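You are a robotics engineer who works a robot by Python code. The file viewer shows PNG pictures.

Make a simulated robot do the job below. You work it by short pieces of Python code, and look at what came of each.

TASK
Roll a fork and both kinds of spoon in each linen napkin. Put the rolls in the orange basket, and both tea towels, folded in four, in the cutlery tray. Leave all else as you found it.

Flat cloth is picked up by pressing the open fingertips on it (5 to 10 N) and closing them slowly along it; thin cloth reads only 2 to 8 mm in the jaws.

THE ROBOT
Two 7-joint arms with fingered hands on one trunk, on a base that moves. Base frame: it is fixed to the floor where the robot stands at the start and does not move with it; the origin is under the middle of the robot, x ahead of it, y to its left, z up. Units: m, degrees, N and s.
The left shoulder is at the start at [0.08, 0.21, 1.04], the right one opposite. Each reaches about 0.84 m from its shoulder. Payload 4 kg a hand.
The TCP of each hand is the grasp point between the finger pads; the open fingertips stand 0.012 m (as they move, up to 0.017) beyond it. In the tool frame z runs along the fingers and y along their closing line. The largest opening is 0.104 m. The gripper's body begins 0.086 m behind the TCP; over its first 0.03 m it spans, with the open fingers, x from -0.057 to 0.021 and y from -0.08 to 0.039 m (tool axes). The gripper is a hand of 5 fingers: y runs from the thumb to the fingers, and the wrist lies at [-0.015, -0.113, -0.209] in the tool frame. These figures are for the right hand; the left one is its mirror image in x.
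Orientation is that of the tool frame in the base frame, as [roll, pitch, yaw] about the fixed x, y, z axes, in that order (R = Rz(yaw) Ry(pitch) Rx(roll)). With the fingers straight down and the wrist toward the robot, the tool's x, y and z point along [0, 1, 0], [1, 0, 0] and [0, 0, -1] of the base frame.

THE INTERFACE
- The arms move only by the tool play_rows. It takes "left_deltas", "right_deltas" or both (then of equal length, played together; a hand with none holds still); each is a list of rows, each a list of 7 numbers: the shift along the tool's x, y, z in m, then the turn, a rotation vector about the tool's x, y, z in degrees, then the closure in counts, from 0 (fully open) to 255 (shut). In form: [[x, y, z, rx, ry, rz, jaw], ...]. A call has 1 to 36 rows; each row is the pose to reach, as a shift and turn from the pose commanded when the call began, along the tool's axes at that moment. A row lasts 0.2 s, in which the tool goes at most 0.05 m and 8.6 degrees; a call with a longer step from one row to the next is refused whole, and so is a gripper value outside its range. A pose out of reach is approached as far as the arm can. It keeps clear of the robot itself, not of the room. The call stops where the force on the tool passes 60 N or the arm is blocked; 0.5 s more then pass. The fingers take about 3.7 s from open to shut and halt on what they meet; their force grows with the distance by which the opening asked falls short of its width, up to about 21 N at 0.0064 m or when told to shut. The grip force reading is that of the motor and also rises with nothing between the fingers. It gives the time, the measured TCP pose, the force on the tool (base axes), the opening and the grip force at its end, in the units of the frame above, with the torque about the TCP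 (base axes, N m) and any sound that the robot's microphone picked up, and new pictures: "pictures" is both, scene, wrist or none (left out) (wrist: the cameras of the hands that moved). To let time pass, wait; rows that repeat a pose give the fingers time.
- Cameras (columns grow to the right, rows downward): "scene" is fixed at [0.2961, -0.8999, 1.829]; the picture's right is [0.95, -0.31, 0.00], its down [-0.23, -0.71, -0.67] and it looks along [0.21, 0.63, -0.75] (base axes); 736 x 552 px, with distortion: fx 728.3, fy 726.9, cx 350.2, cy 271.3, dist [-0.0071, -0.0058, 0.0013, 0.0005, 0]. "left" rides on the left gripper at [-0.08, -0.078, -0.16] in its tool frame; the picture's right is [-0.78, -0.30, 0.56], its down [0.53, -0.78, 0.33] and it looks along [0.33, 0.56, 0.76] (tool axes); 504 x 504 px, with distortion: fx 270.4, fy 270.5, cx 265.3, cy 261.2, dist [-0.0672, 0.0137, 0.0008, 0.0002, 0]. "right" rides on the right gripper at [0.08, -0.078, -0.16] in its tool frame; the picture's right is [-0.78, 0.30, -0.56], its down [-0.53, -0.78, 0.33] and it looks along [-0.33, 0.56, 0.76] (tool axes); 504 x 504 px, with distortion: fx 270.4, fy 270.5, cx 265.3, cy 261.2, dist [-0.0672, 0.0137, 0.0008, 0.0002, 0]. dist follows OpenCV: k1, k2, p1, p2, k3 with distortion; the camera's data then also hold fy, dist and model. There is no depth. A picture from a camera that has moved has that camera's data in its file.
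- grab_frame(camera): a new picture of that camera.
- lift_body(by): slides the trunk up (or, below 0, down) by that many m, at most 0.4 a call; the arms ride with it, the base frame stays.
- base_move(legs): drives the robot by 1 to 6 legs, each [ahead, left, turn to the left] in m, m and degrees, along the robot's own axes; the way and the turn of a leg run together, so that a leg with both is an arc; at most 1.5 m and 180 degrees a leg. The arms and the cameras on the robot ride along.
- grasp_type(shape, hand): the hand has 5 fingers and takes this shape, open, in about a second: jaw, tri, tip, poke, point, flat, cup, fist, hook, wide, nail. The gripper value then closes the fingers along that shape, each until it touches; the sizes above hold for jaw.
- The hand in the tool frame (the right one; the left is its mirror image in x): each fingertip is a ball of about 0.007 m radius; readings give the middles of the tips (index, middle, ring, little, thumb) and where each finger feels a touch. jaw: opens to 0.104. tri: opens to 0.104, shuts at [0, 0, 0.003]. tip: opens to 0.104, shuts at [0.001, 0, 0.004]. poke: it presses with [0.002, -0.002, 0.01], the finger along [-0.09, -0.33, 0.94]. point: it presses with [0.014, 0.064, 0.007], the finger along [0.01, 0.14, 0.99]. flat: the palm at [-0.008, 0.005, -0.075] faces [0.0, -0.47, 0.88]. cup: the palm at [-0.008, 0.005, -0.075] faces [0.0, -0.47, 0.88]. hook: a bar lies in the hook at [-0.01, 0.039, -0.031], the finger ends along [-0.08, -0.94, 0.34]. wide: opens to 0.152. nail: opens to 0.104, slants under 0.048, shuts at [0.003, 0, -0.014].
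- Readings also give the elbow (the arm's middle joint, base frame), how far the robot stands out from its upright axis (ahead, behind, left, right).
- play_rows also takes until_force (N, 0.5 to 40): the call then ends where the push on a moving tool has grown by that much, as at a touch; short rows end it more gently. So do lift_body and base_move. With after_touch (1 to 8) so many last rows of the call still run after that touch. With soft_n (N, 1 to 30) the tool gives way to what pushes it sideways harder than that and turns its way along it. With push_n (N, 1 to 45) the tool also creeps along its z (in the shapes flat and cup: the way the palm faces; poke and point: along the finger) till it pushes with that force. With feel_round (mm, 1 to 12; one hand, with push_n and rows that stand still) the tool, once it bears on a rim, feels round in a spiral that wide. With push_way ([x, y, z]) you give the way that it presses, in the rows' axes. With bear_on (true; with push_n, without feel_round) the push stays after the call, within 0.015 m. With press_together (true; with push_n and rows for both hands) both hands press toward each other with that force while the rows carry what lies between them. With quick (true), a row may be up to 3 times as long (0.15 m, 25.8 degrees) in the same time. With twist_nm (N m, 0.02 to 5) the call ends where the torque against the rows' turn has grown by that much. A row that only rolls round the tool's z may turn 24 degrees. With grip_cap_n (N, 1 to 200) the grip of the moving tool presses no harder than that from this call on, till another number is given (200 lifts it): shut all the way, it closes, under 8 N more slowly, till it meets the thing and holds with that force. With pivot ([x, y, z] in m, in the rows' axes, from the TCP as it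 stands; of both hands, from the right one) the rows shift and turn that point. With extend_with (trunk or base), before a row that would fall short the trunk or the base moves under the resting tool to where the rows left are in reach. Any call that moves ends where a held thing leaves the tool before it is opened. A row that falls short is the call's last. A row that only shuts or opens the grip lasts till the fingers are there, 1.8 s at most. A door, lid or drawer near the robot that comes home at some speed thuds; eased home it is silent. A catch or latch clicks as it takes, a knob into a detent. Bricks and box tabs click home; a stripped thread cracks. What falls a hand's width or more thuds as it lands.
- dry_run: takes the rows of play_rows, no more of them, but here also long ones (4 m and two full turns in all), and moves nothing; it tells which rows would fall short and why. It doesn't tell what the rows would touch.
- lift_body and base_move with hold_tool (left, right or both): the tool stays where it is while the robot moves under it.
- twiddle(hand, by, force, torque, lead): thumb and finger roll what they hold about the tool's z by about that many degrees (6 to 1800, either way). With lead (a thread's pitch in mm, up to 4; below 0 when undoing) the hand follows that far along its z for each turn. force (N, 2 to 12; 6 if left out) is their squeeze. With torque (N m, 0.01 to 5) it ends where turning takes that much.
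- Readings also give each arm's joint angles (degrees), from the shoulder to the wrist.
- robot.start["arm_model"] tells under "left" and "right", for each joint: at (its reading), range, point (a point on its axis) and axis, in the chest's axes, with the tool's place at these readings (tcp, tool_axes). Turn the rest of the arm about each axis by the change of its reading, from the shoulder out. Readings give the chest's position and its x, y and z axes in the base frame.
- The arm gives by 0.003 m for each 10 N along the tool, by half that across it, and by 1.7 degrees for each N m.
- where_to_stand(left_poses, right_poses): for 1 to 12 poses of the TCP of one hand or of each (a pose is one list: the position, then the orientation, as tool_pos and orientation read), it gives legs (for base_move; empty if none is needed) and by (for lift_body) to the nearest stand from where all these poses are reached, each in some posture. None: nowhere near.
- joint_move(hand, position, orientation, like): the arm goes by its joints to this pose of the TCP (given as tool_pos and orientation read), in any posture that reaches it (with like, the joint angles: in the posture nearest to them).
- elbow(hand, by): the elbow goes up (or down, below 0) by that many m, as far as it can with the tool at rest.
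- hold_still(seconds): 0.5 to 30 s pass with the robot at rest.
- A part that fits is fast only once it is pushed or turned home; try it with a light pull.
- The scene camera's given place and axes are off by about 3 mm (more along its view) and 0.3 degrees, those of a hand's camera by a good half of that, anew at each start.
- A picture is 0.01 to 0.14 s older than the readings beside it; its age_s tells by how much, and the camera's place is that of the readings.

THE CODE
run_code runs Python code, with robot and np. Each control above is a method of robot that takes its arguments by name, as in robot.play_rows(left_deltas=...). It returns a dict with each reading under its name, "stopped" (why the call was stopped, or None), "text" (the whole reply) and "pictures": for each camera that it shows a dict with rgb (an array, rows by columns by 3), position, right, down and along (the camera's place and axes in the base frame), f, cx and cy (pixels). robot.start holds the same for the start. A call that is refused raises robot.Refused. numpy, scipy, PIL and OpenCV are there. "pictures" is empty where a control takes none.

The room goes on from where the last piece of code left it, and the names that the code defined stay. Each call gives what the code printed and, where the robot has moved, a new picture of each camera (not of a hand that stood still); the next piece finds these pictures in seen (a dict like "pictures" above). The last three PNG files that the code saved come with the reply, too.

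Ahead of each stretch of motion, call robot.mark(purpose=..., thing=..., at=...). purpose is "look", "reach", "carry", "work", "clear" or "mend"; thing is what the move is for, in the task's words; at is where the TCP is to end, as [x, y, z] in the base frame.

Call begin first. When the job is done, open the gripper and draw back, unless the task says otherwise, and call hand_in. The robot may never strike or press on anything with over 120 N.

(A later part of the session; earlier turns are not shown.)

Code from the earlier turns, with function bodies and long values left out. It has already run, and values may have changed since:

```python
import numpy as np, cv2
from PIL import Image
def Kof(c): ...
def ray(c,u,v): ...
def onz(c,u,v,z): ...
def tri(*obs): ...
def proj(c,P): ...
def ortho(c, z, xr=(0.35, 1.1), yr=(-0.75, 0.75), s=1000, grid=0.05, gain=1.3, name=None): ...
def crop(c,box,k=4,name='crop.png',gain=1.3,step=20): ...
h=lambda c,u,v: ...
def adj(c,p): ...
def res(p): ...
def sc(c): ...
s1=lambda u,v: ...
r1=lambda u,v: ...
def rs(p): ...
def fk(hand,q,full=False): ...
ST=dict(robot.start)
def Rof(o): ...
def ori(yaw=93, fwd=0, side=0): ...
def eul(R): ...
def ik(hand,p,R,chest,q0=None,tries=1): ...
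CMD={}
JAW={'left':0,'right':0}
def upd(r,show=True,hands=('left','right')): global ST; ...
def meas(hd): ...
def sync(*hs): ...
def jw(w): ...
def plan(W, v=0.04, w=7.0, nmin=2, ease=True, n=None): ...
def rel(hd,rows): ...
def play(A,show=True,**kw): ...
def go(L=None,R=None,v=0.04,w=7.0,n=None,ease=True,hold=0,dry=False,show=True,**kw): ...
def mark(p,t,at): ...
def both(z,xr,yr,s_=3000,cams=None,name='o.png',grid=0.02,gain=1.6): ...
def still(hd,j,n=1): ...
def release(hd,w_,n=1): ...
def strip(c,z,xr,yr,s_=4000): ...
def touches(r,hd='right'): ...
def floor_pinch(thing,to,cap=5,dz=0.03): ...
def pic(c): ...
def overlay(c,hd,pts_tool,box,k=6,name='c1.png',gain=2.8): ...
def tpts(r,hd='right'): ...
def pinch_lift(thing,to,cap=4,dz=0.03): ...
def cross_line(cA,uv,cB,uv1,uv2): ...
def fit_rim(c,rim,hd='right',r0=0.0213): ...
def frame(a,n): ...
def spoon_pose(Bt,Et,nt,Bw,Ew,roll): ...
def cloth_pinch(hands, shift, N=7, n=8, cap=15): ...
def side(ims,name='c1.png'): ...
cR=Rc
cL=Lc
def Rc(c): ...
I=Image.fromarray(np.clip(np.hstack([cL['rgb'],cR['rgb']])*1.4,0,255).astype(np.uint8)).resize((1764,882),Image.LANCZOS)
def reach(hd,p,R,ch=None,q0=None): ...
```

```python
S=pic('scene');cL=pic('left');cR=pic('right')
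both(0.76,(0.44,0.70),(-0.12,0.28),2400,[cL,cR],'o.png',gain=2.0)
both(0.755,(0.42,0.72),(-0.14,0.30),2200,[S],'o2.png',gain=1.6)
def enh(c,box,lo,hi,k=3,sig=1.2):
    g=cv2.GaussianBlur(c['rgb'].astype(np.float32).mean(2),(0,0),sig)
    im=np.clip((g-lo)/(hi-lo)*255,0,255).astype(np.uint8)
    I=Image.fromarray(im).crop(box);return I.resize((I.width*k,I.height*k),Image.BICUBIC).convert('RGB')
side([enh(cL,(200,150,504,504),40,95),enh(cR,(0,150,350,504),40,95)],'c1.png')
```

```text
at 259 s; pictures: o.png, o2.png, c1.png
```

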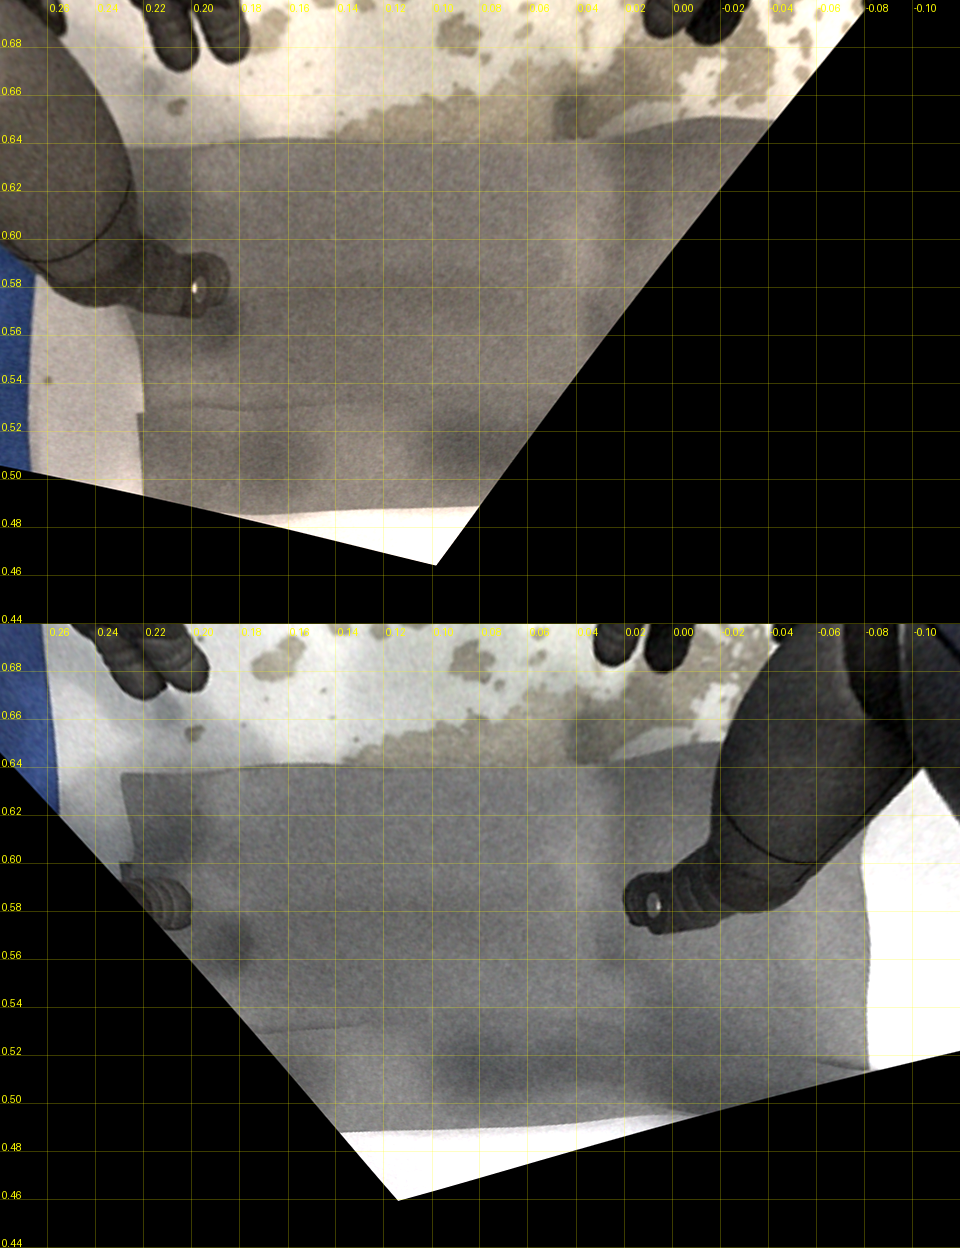

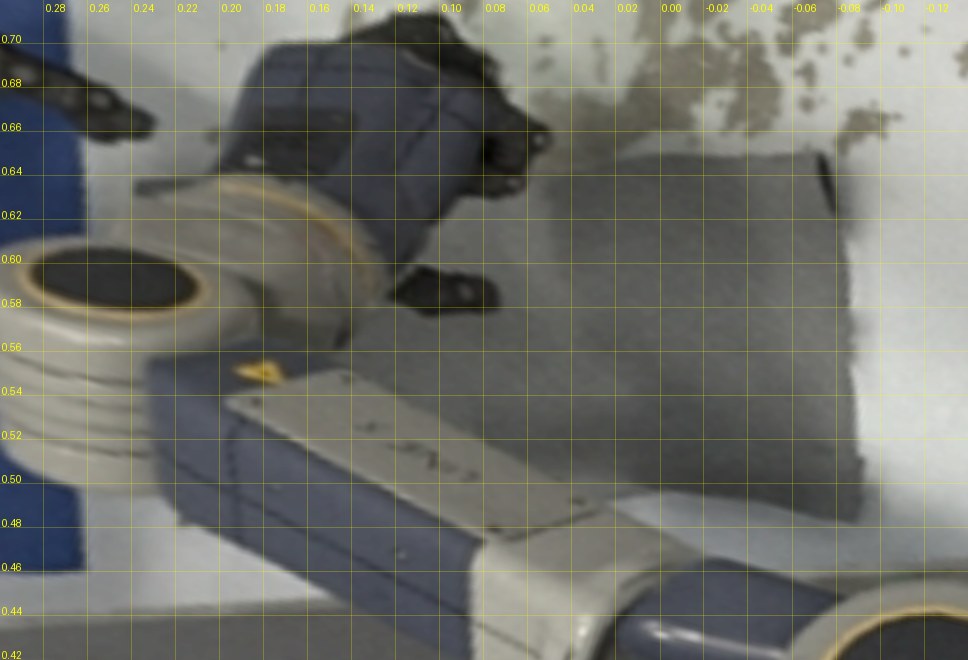

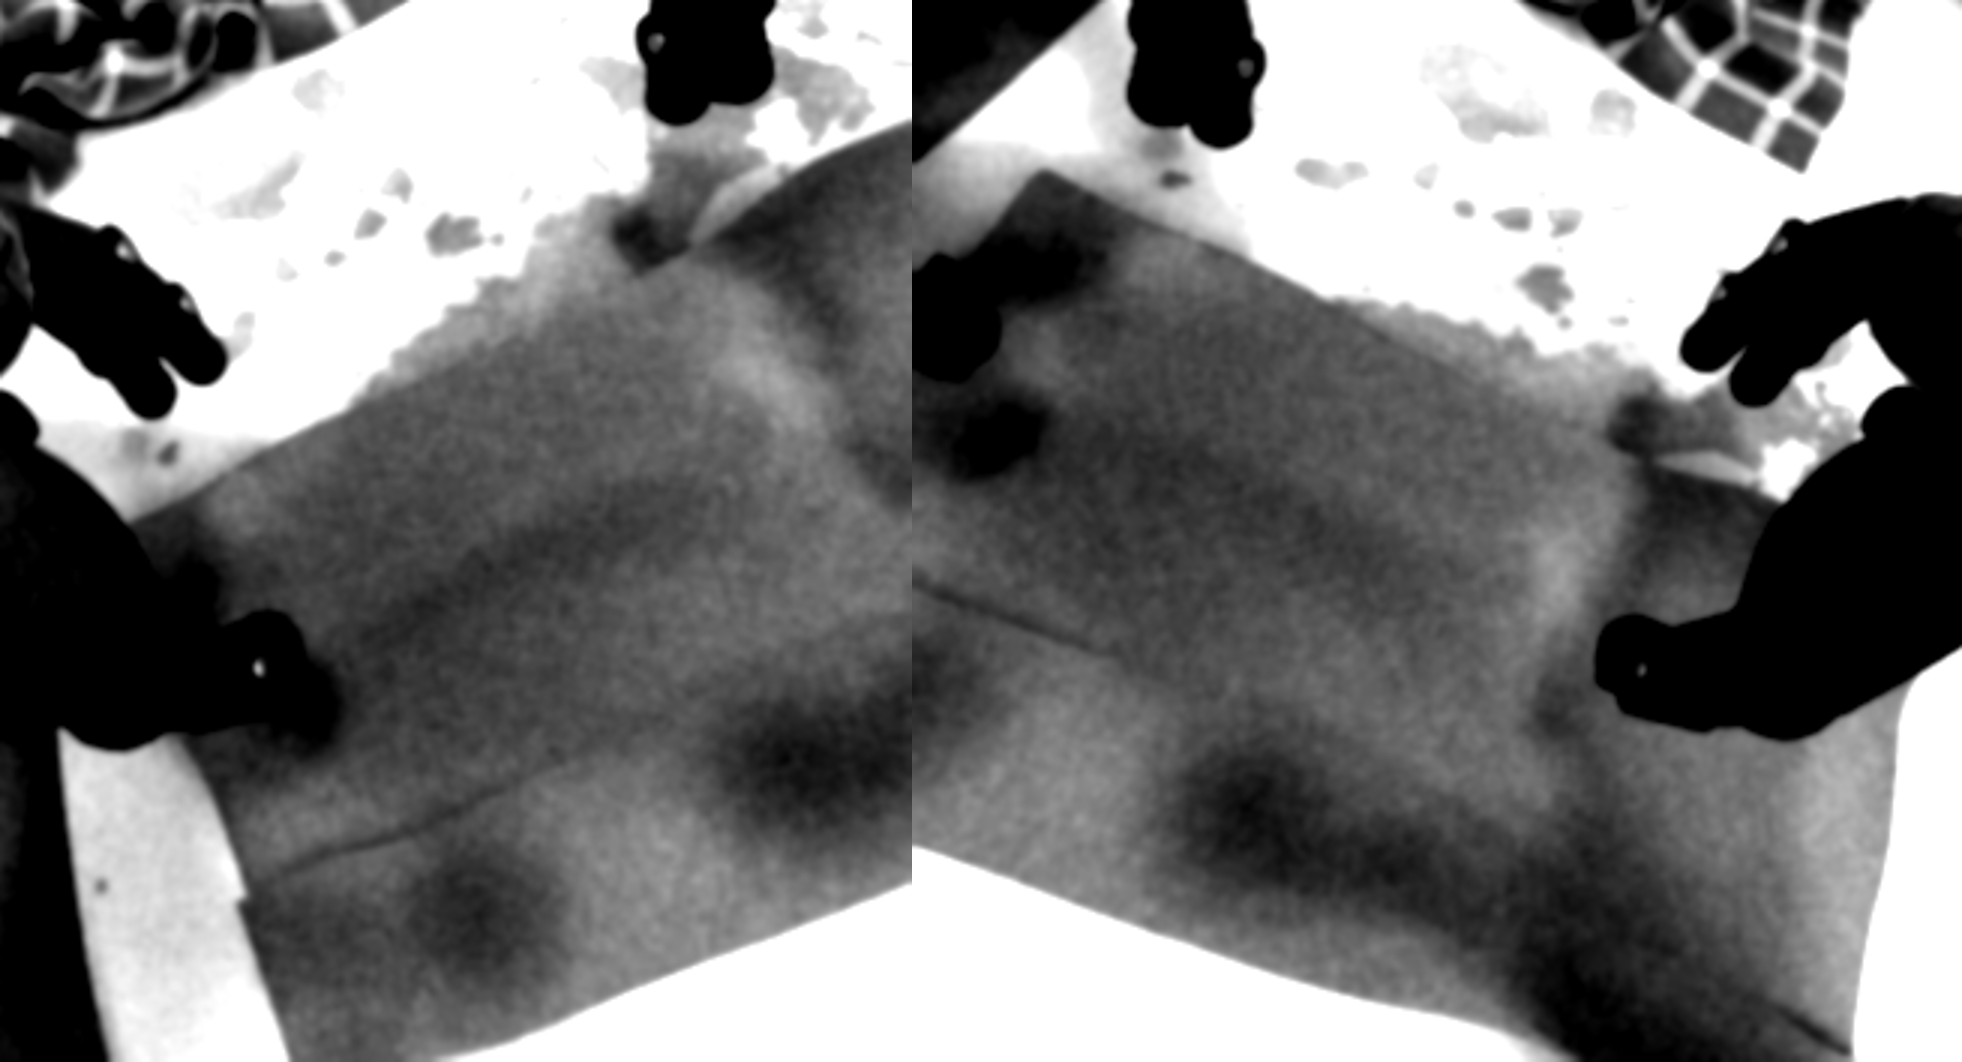

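```python
mark('reach','grey napkin with cutlery',(0.616,0.06,0.765))
r=go(L=[((0.616,0.162,0.795),ori(91,3,-22),jw(0.052)),((0.616,0.160,0.768),ori(91,3,-22),jw(0.052))],
     R=[((0.617,0.056,0.795),ori(91,3,22),jw(0.054)),((0.617,0.060,0.768),ori(91,3,22),jw(0.054))],v=0.02,w=4,pictures='wrist')
print(r['left_fingertips'],r['right_fingertips'])
```

```text
t 260.6 stopped: None
  left [0.616, 0.1609, 0.7672] [176.4, 21.9, 89.3] F [-0.1, 0.0, 1.0] w 0.0515 gf 0.0 q [51.9, 50.4, -96.4, 93.8, 29.4, -46.1, 61.2] el [0.287, 0.475, 0.95]
  right [0.6162, 0.0598, 0.7683] [176.8, -22.0, 92.3] F [-0.8, 0.0, 0.2] w 0.0526 gf 0.0 q [35.7, 51.4, -93.5, 90.0, 23.5, -50.0, 73.3] el [0.34, -0.294, 0.954]
  > left joints allow a turn about the tool's z of: [30.0, -160.0]
  > right joints allow a turn about the tool's z of: [160.0, -360.0]
[[-0.0091, 0.0332, 0.0036], [0.0088, 0.0331, 0.0043], [0.0247, -0.0066, -0.0549], [0.0357, -0.0078, -0.0604], [0.0006, -0.032, 0.0034]] [[0.0094, 0.0341, 0.0036], [-0.0096, 0.0336, 0.0039], [-0.0247, -0.0076, -0.0554], [-0.037, -0.0075, -0.0615], [-0.0007, -0.035, 0.0028]]
at 261 s; pictures: scene, right, left
```

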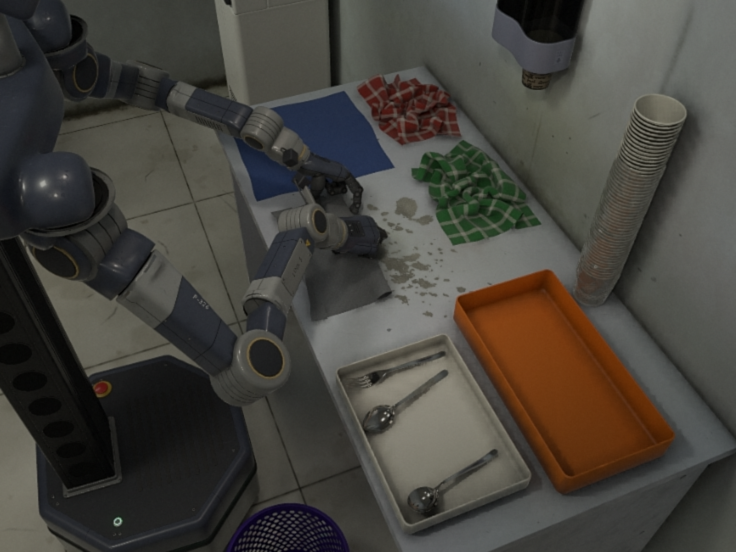

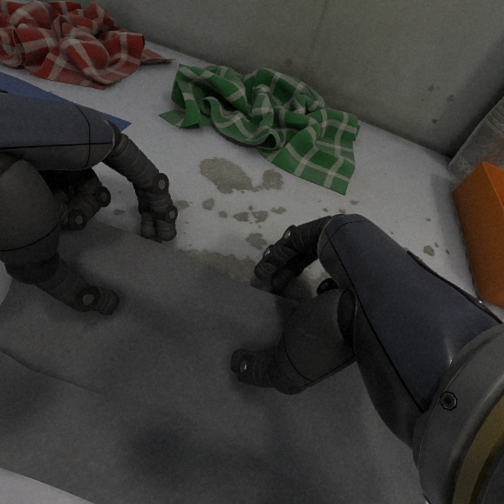

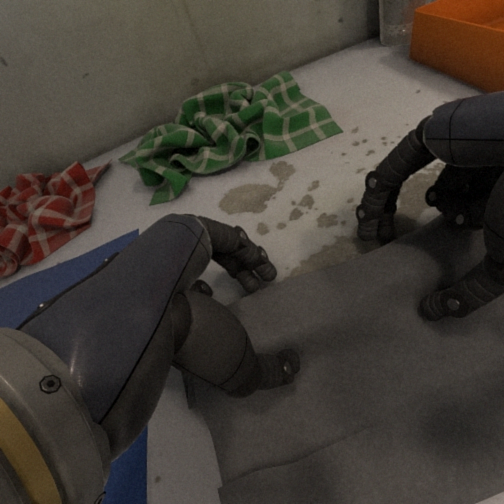

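```python
mark('work','grey napkin with cutlery',(0.617,0.06,0.763))
r=cloth_pinch(('left','right'),(0,0,0),N=6,n=11,cap=11)
```

```text
t 261.9 stopped: None
  left [0.6161, 0.1588, 0.7645] [176.6, 21.9, 89.3] F [-0.5, 1.9, 3.9] w 0.0517 gf 0.1 q [51.3, 50.0, -96.3, 93.1, 29.2, -45.8, 61.3] el [0.288, 0.472, 0.949]
  right [0.6164, 0.062, 0.7642] [176.8, -22.0, 92.3] F [-2.2, -1.5, 5.1] w 0.0537 gf 0.0 q [35.2, 50.9, -93.4, 89.1, 22.9, -49.5, 73.4] el [0.34, -0.291, 0.952]
  > left_mean force: [-0.25, 1.03, 2.09]
  > left_touch: [-, -, -, -, [0.0065, -0.0357, 0.0107]]
  > right_mean force: [-1.52, -1.27, 3.24]
  > right_touch: [-, [-0.0137, 0.0333, 0.012], -, -, [-0.0055, -0.0382, 0.0115]]
  > left joints allow a turn about the tool's z of: [30.0, -160.0]
  > right joints allow a turn about the tool's z of: [160.0, -160.0]
t 266.9 stopped: stopped in row 12 (right hand): the force on the tool passed its limit at 63 N (the readings are from after the stop); the commanded pose is now the measured one
  left [0.6196, 0.1565, 0.7647] [176.2, 22.3, 89.1] F [0.5, 2.7, 0.7] w 0.0154 gf 10.9 q [51.4, 49.8, -95.9, 93.2, 29.2, -45.5, 60.9] el [0.288, 0.471, 0.947]
  right [0.6255, 0.0623, 0.7909] [175.9, -17.3, 94.3] F [-3.8, -1.4, -0.8] w 0.011 gf 11.2 q [31.4, 55.6, -90.5, 90.6, 25.6, -55.9, 71.1] el [0.361, -0.287, 0.969]
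  > left_mean force: [0.09, 0.58, 6.7]
  > left_touch: [-, -, -, -, [-0.0049, -0.0151, -0.0051]]
  > right_mean force: [0.64, 0.53, 10.55]
  > right_touch: [-, -, -, [-0.0373, -0.0107, -0.0672], [0.0032, -0.0089, -0.0097]]
  > left joints allow a turn about the tool's z of: [30.0, -160.0]
  > right joints allow a turn about the tool's z of: [150.0, -30.0]
  > stops so far: 1, the hardest at 63 N
  > stopped in row 12 (right hand): the force on the tool passed its limit at 63 N (the readings are from after the stop); the commanded pose is now the measured one
left [[-0.0082, 0.0114, 0.0017], [0.0086, 0.012, 0.0019], [0.0251, -0.0041, -0.0654], [0.0367, -0.0062, -0.0698], [-0.0019, -0.0031, -0.0012]]
right [[0.0091, 0.0064, 0.0015], [-0.0094, 0.0073, 0.0011], [-0.0253, -0.0043, -0.0656], [-0.037, -0.0049, -0.0702], [-0.0001, -0.0097, 0.0013]]
at 267 s; hardest force stop 63 N; pictures: scene, right, left
```

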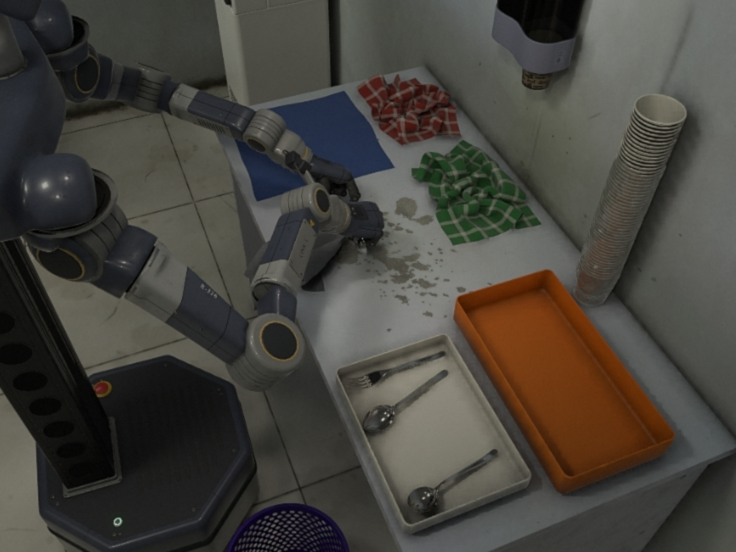

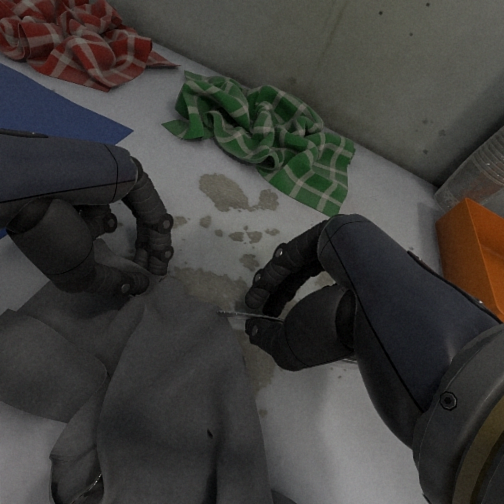

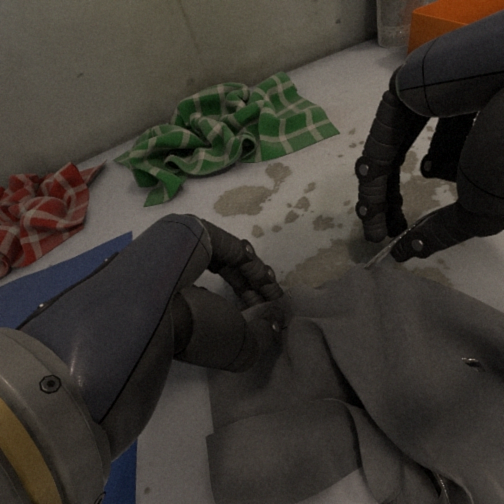

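```python
print(r['text'])
S=pic('scene');cL=pic('left');cR=pic('right')
crop(S,(200,130,460,370),5,'c0.png',gain=1.7)
def big(c,g=1.8,k=2): return Image.fromarray(np.clip(c['rgb']*g,0,255).astype(np.uint8)).resize((int(c['rgb'].shape[1]*k),int(c['rgb'].shape[0]*k)),Image.LANCZOS)
side([big(cL),big(cR)],'c1.png')
big(S,1.5).save('s.png')
```

```text
t: 266.9
left_tool_pos: [0.6196, 0.1565, 0.7647]
left_orientation: [176.2, 22.3, 89.1]
left_contact_force: [0.5, 2.7, 0.7]
left_mean force: [0.09, 0.58, 6.7]
left_moment: [-0.05, -0.2, 0.06]
left_grip_width: 0.0154
left_grip_force: 10.9
left_shape: tri
left_fingertips: [[-0.0082, 0.0114, 0.0017], [0.0086, 0.012, 0.0019], [0.0251, -0.0041, -0.0654], [0.0367, -0.0062, -0.0698], [-0.0019, -0.0031, -0.0012]]
left_touch: [-, -, -, -, [-0.0049, -0.0151, -0.0051]]
left_joint angles: [51.4, 49.8, -95.9, 93.2, 29.2, -45.5, 60.9]
left_elbow: [0.288, 0.471, 0.947]
right_tool_pos: [0.6255, 0.0623, 0.7909]
right_orientation: [175.9, -17.3, 94.3]
right_contact_force: [-3.8, -1.4, -0.8]
right_mean force: [0.64, 0.53, 10.55]
right_moment: [-0.02, 0.14, 0.1]
right_grip_width: 0.011
right_grip_force: 11.2
right_shape: tri
right_fingertips: [[0.0091, 0.0064, 0.0015], [-0.0094, 0.0073, 0.0011], [-0.0253, -0.0043, -0.0656], [-0.037, -0.0049, -0.0702], [-0.0001, -0.0097, 0.0013]]
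right_touch: [-, -, -, [-0.0373, -0.0107, -0.0672], [0.0032, -0.0089, -0.0097]]
right_joint angles: [31.4, 55.6, -90.5, 90.6, 25.6, -55.9, 71.1]
right_elbow: [0.361, -0.287, 0.969]
left joints allow a turn about the tool's z of: [30.0, -160.0]
right joints allow a turn about the tool's z of: [150.0, -30.0]
trunk travel left (down, up): [-0.516, 0.324]
robot x, y, heading: [0.0813, 0.07, -0.2]
stands out: [0.6, 0.27, 0.48, 0.43]
chest position: [0.0845, 0.068, 1.1384]
chest axes: [[1.0, 0.0007, -0.004], [-0.0007, 1.0, 0.0007], [0.004, -0.0007, 1.0]]
stops so far: 1, the hardest at 63 N
stopped in row 12 (right hand): the force on the tool passed its limit at 63 N (the readings are from after the stop); the commanded pose is now the measured one
at 269 s; pictures: c0.png, s.png
```

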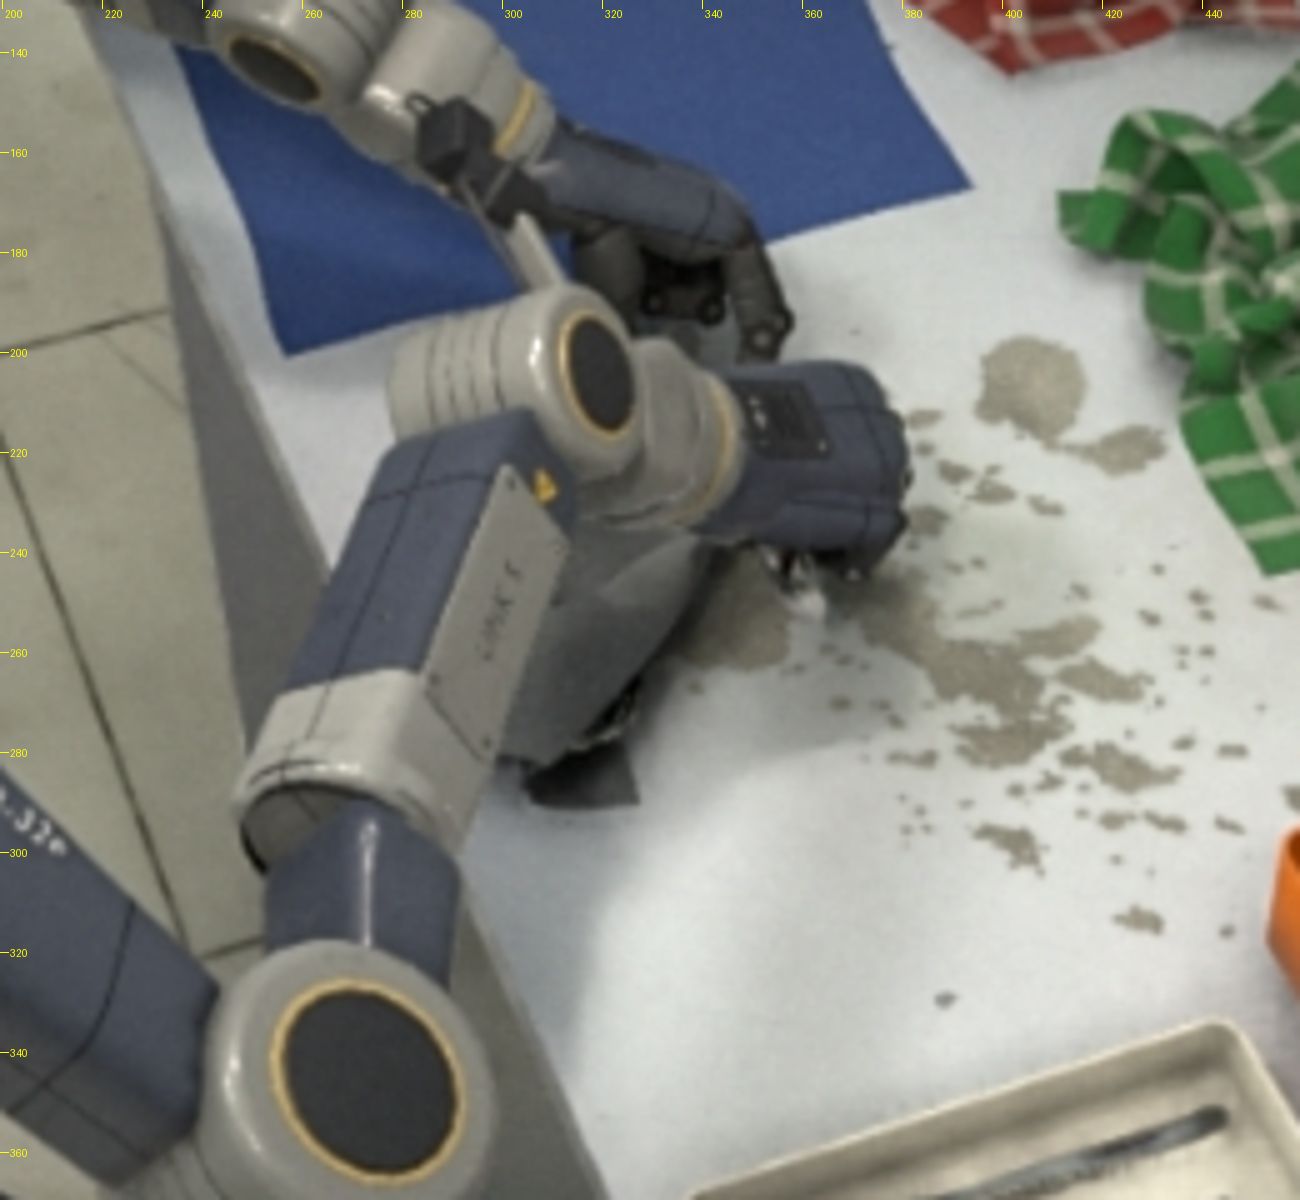

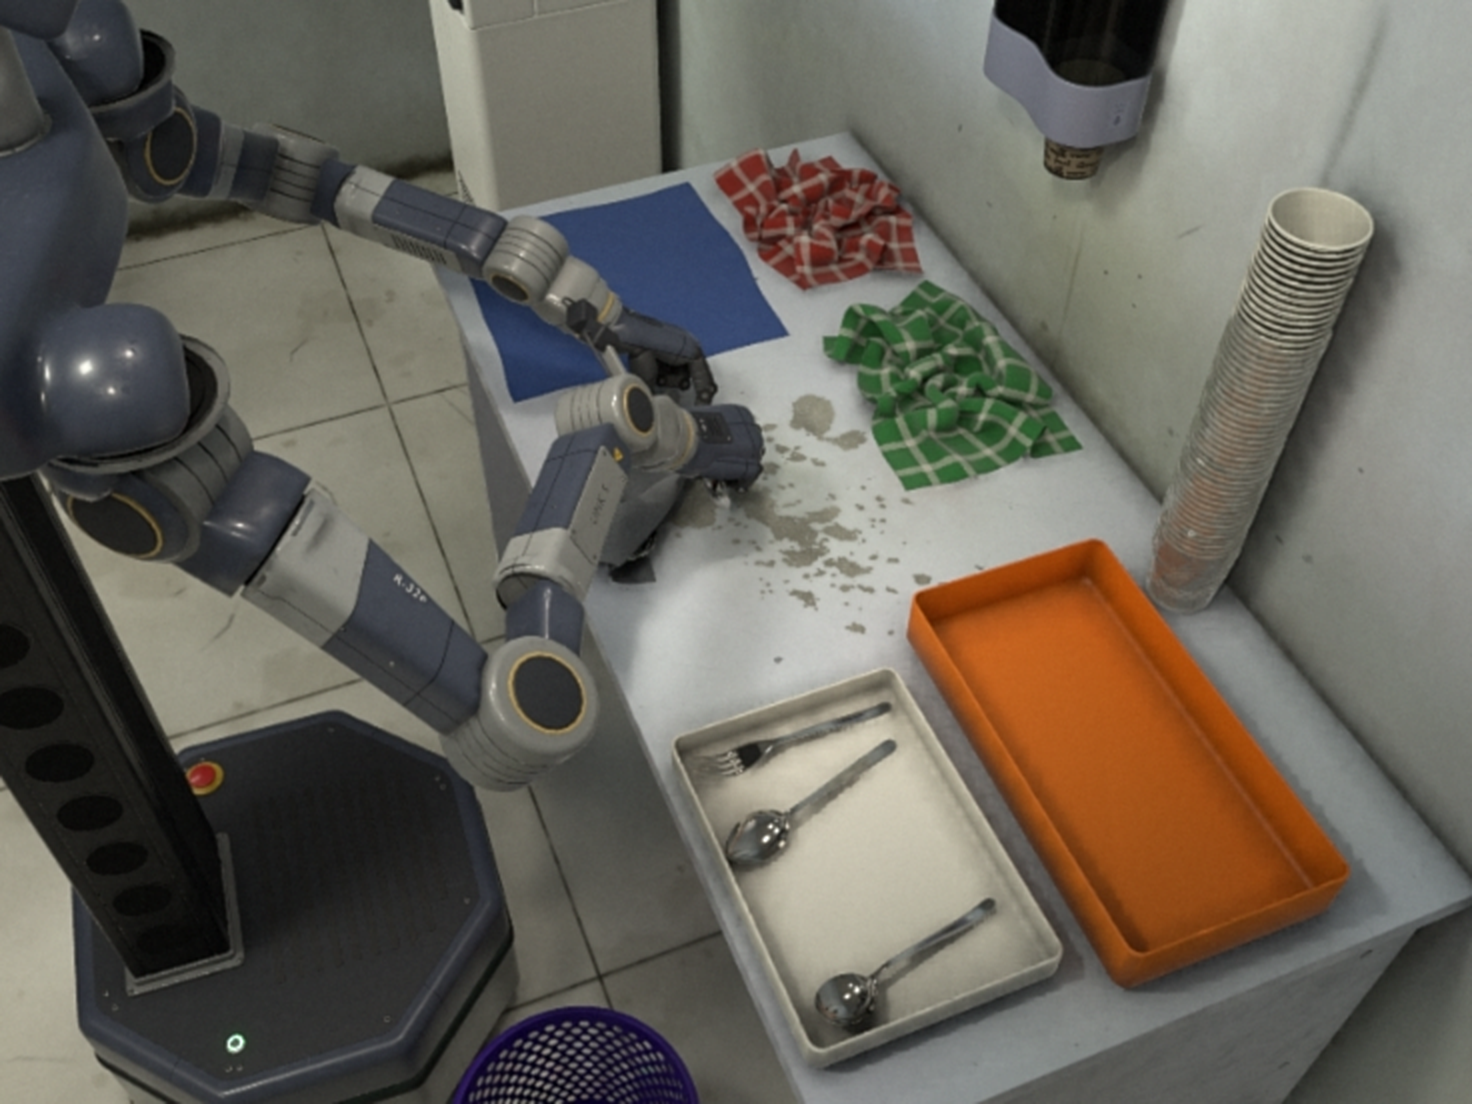

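```python
cL=pic('left');cR=pic('right')
crop(cL,(170,180,504,504),3,'c1.png',gain=2.0)
crop(cR,(0,200,400,504),3,'c2.png',gain=2.2)
```

```text
at 271 s; pictures: c1.png, c2.png
```

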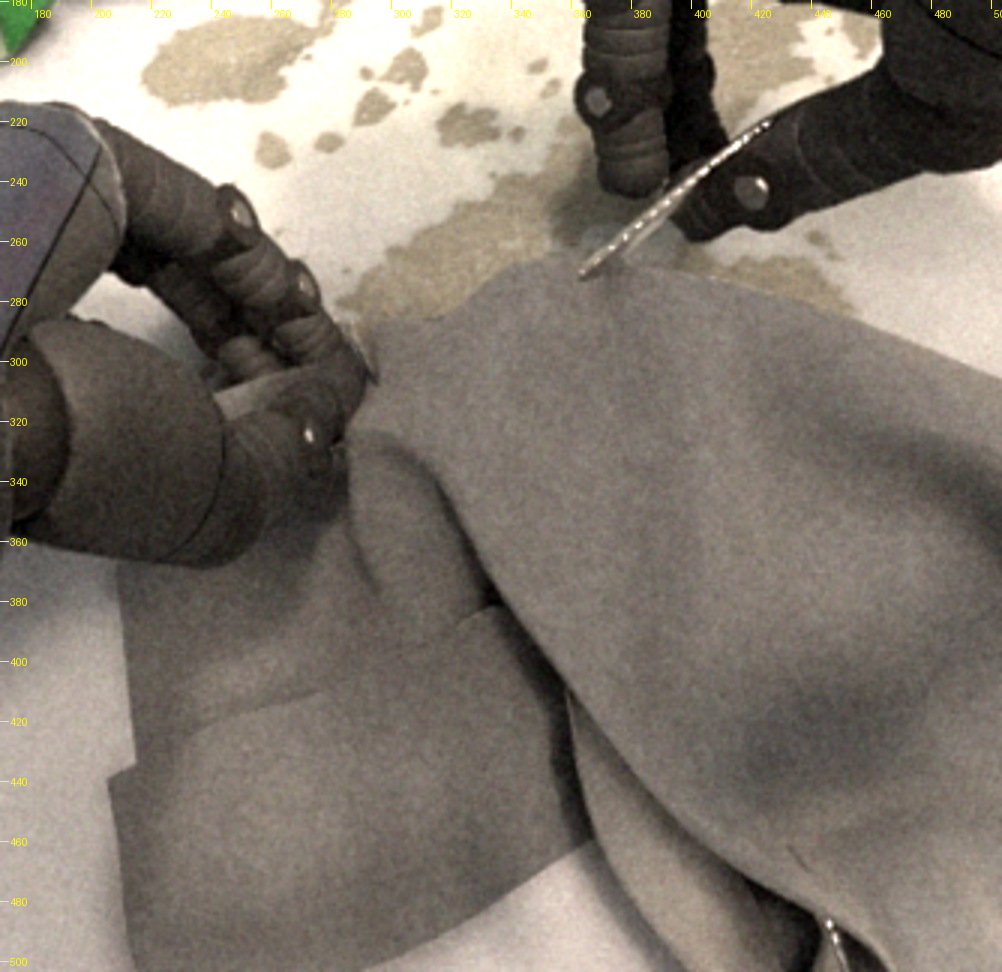

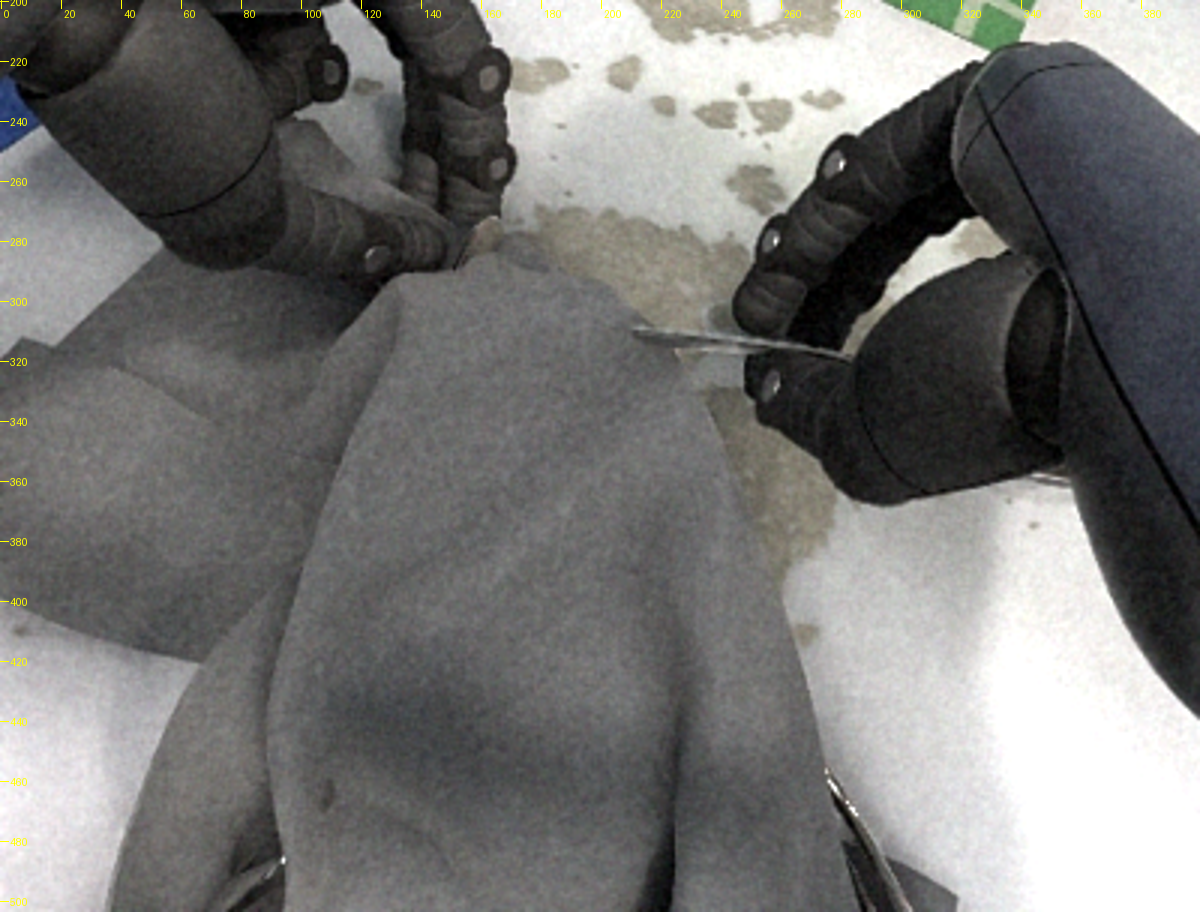

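```python
S=pic('scene')
both(0.76,(0.42,0.68),(-0.08,0.26),2200,[cL,cR],'o.png',gain=2.0)
crop(S,(280,220,400,310),8,'c0.png',gain=2.0,step=10)
print('spoonB',tri((cL,446,488),(cR,94,487)))
print('spoonA',onz(cR,276,457,0.765),onz(cR,303,504,0.765),onz(S,318,272,0.765))
print('pierce',tri((cL,363,271),(cR,210,310)))
print('handle end',tri((cL,285,288),(cR,163,273)))
print('tines',tri((S,362,250),(cR,350,359)))
```

```text
spoonB (array([0.4995, 0.1075, 0.7666]), [0.0002, 0.0002])
spoonA [0.54687691 0.01569216 0.765     ] [ 0.5291358 -0.0088207  0.765    ] [0.52631907 0.01443325 0.765     ]
pierce (array([0.6079, 0.0958, 0.7917]), [0.0004, 0.0004])
handle end (array([0.6289, 0.1436, 0.7699]), [0.0007, 0.0007])
tines (array([6.105e-01, 8.000e-04, 8.122e-01]), [0.0016, 0.0016])
at 273 s; pictures: o.png, c0.png
```

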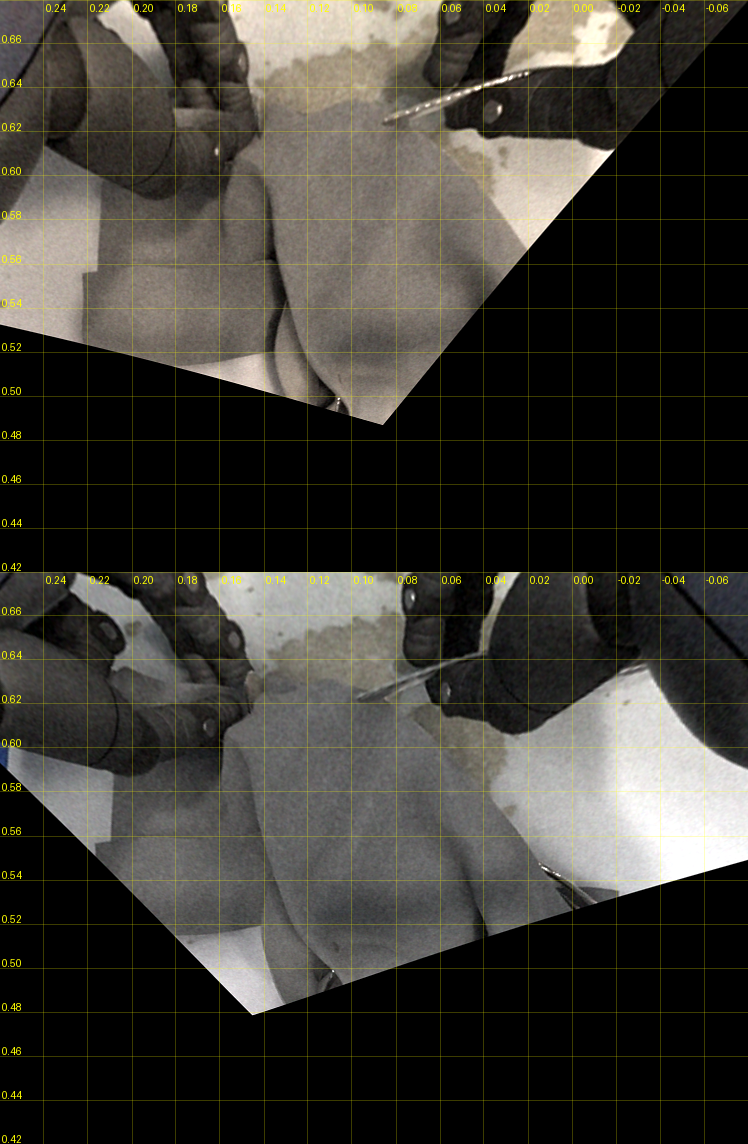

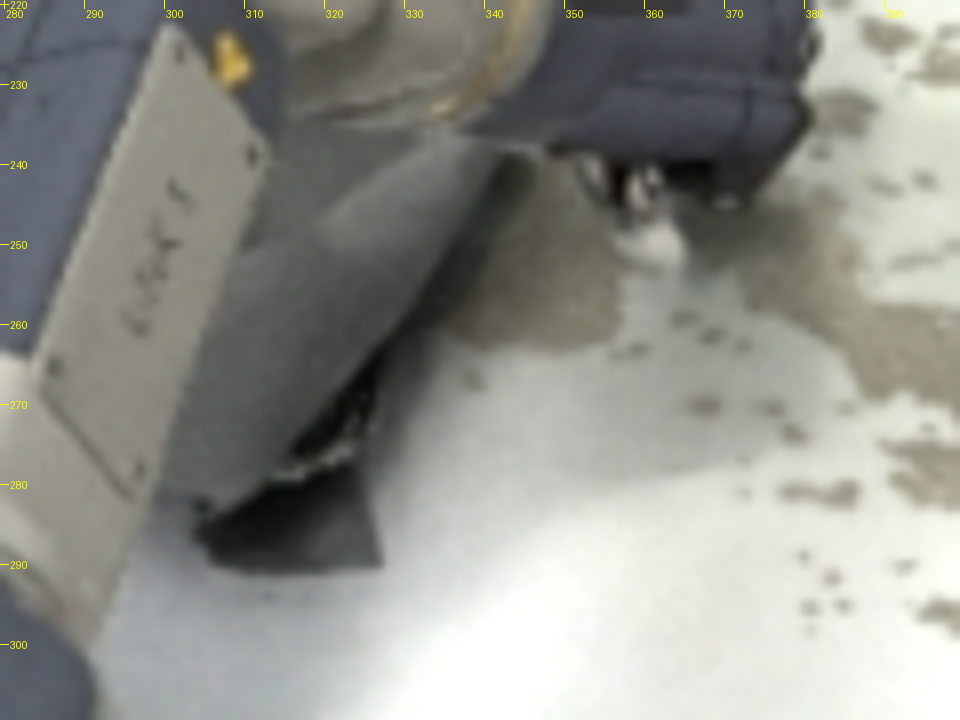

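```python
sync();JAW['right']=jw(0.011)
mark('mend','fork',(0.624,0.058,0.767))
r=go(R=[((0.624,0.060,0.768),ori(93,3,19),None)],v=0.008,w=3,n=5,pictures='wrist',grip_cap_n=4)
print(r['right_fingertips'])
```

```text
t 275.6 stopped: None
  right [0.6243, 0.0641, 0.7701] [175.8, -20.4, 94.3] F [-2.3, -0.5, 0.1] w 0.0119 gf 0.1 q [33.5, 52.5, -92.7, 88.0, 23.9, -49.4, 71.6] el [0.348, -0.289, 0.959]
  > left_touch: [-, -, -, -, [-0.0053, -0.0209, -0.012]]
  > right_touch: [-, -, -, [-0.0368, -0.0089, -0.0507], [0.0021, -0.0131, -0.0047]]
  > right joints allow a turn about the tool's z of: [160.0, -150.0]
  > stops so far: 1, the hardest at 63 N
[[0.0091, 0.0126, 0.0042], [-0.0092, 0.0129, 0.0039], [-0.0246, -0.0067, -0.0565], [-0.0357, -0.0081, -0.0618], [0.0012, -0.015, 0.0034]]
at 276 s; pictures: scene, right, left
```

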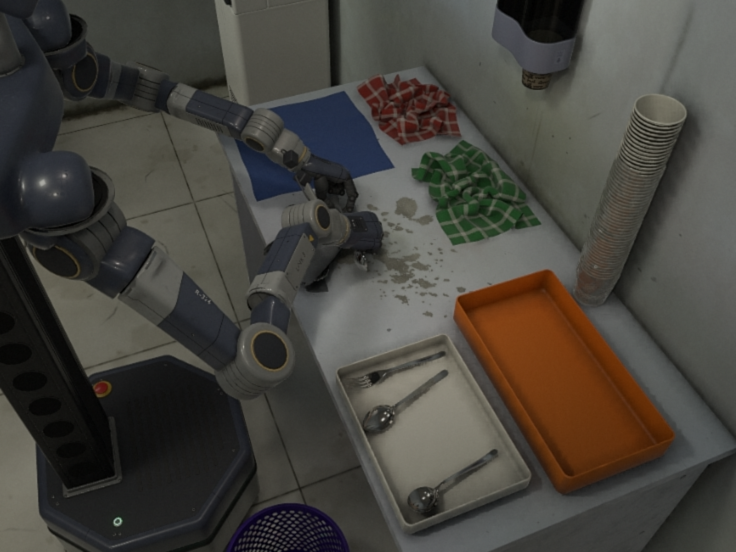

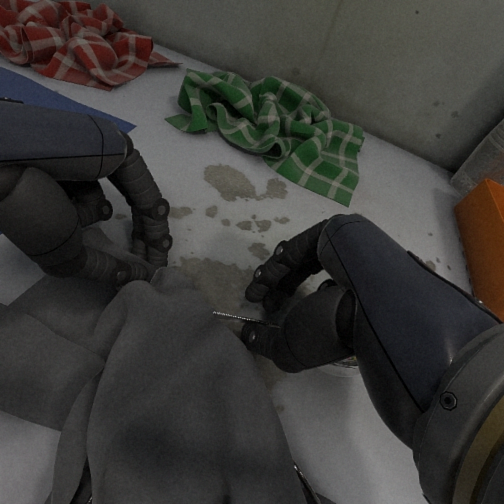

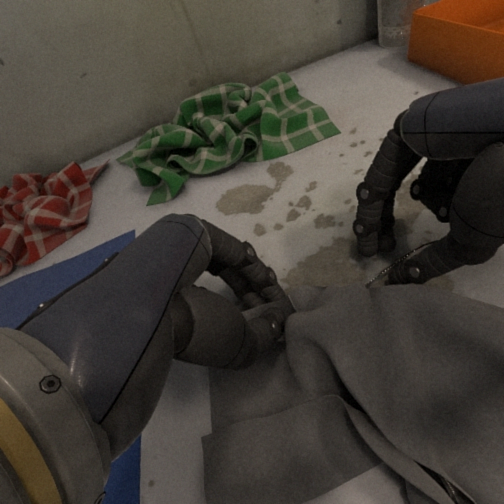

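```python
S=pic('scene');cL=pic('left');cR=pic('right')
side([crop(cL,(250,220,450,350),4,None,gain=2.3),crop(cR,(130,240,380,390),4,None,gain=2.4)],'c1.png')
crop(S,(280,220,400,310),8,'c0.png',gain=2.0,step=10)
```

```text
at 278 s; pictures: c1.png, c0.png
```

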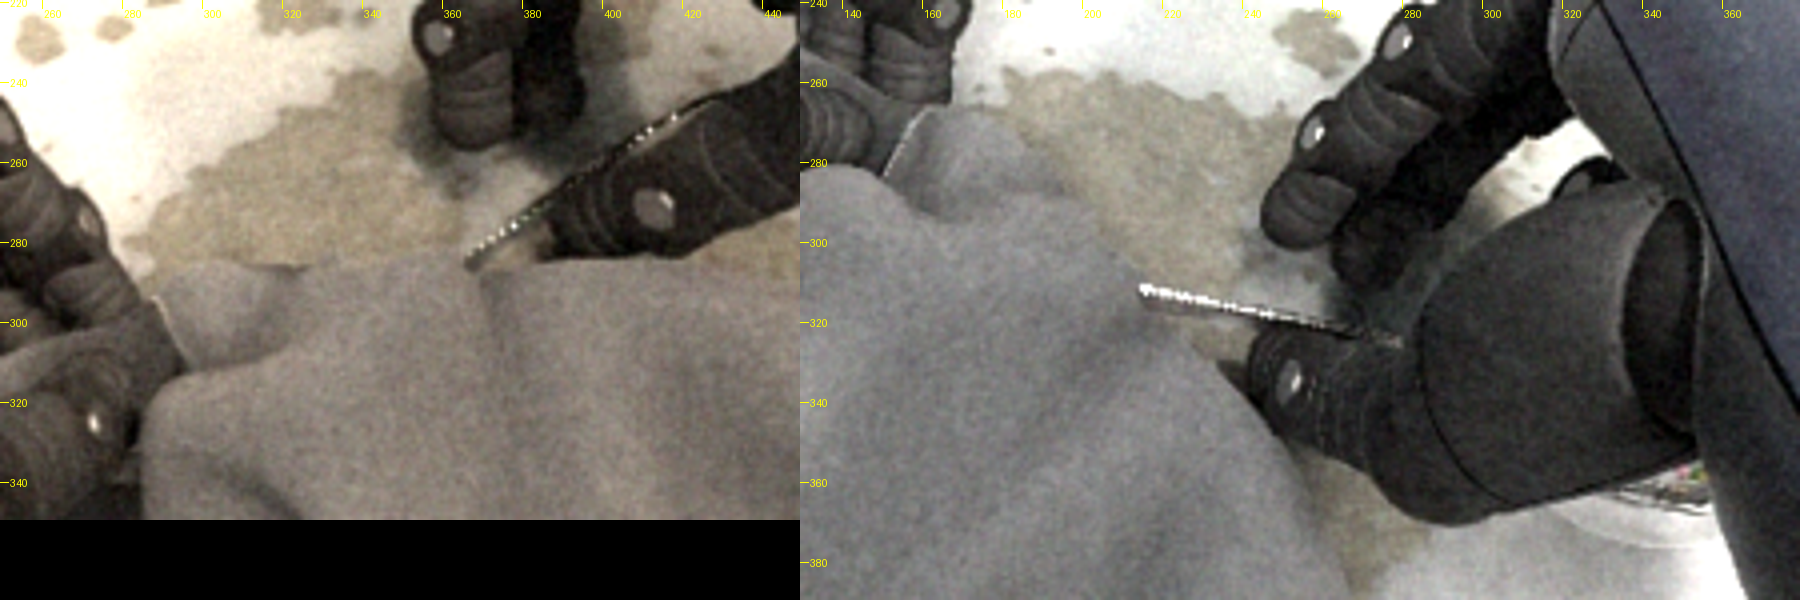

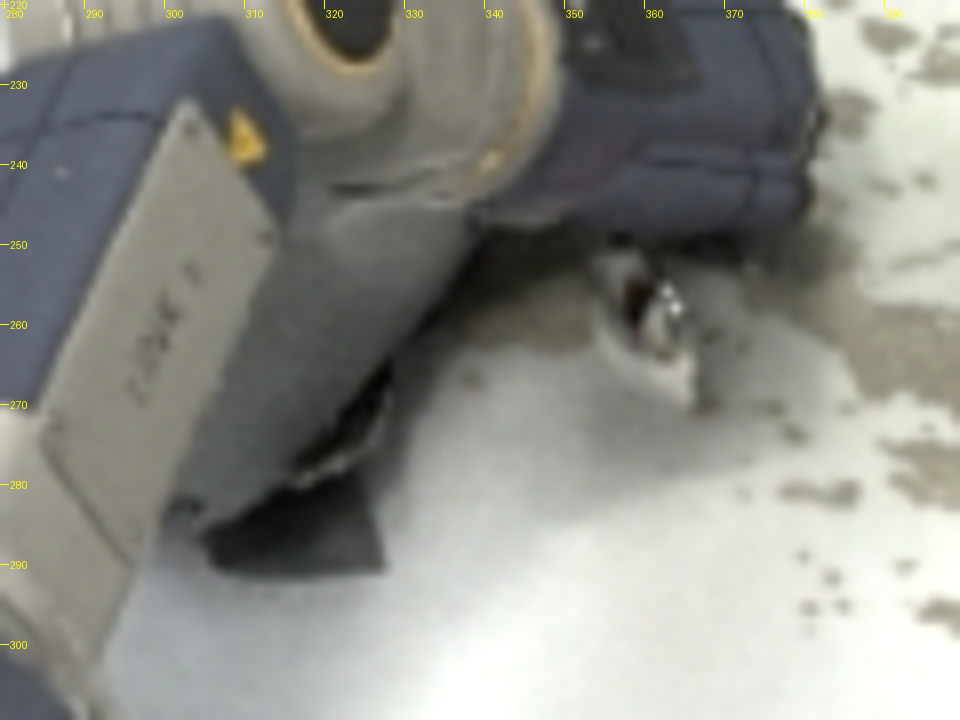

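```python
mark('mend','spoon',(0.618,0.062,0.77))
r=go(R=[((0.617,0.062,0.770),None,jw(0.036))],n=4,hold=1,ease=False)
S=pic('scene');cL=pic('left');cR=pic('right')
side([crop(cL,(250,220,450,350),4,None,gain=2.3),crop(cR,(130,240,380,390),4,None,gain=2.4)],'c1.png')
crop(S,(280,220,400,310),8,'c0.png',gain=2.0,step=10)
```

```text
t 279.0 stopped: None
  right [0.6168, 0.0658, 0.7721] [175.8, -20.3, 93.7] F [0.1, -0.2, -0.4] w 0.0365 gf 0.0 q [34.0, 51.6, -92.8, 89.8, 22.4, -51.1, 72.8] el [0.345, -0.289, 0.956]
  > right joints allow a turn about the tool's z of: [160.0, -40.0]
  > stops so far: 1, the hardest at 63 N
at 279 s; pictures: scene, right, c1.png, c0.png
```

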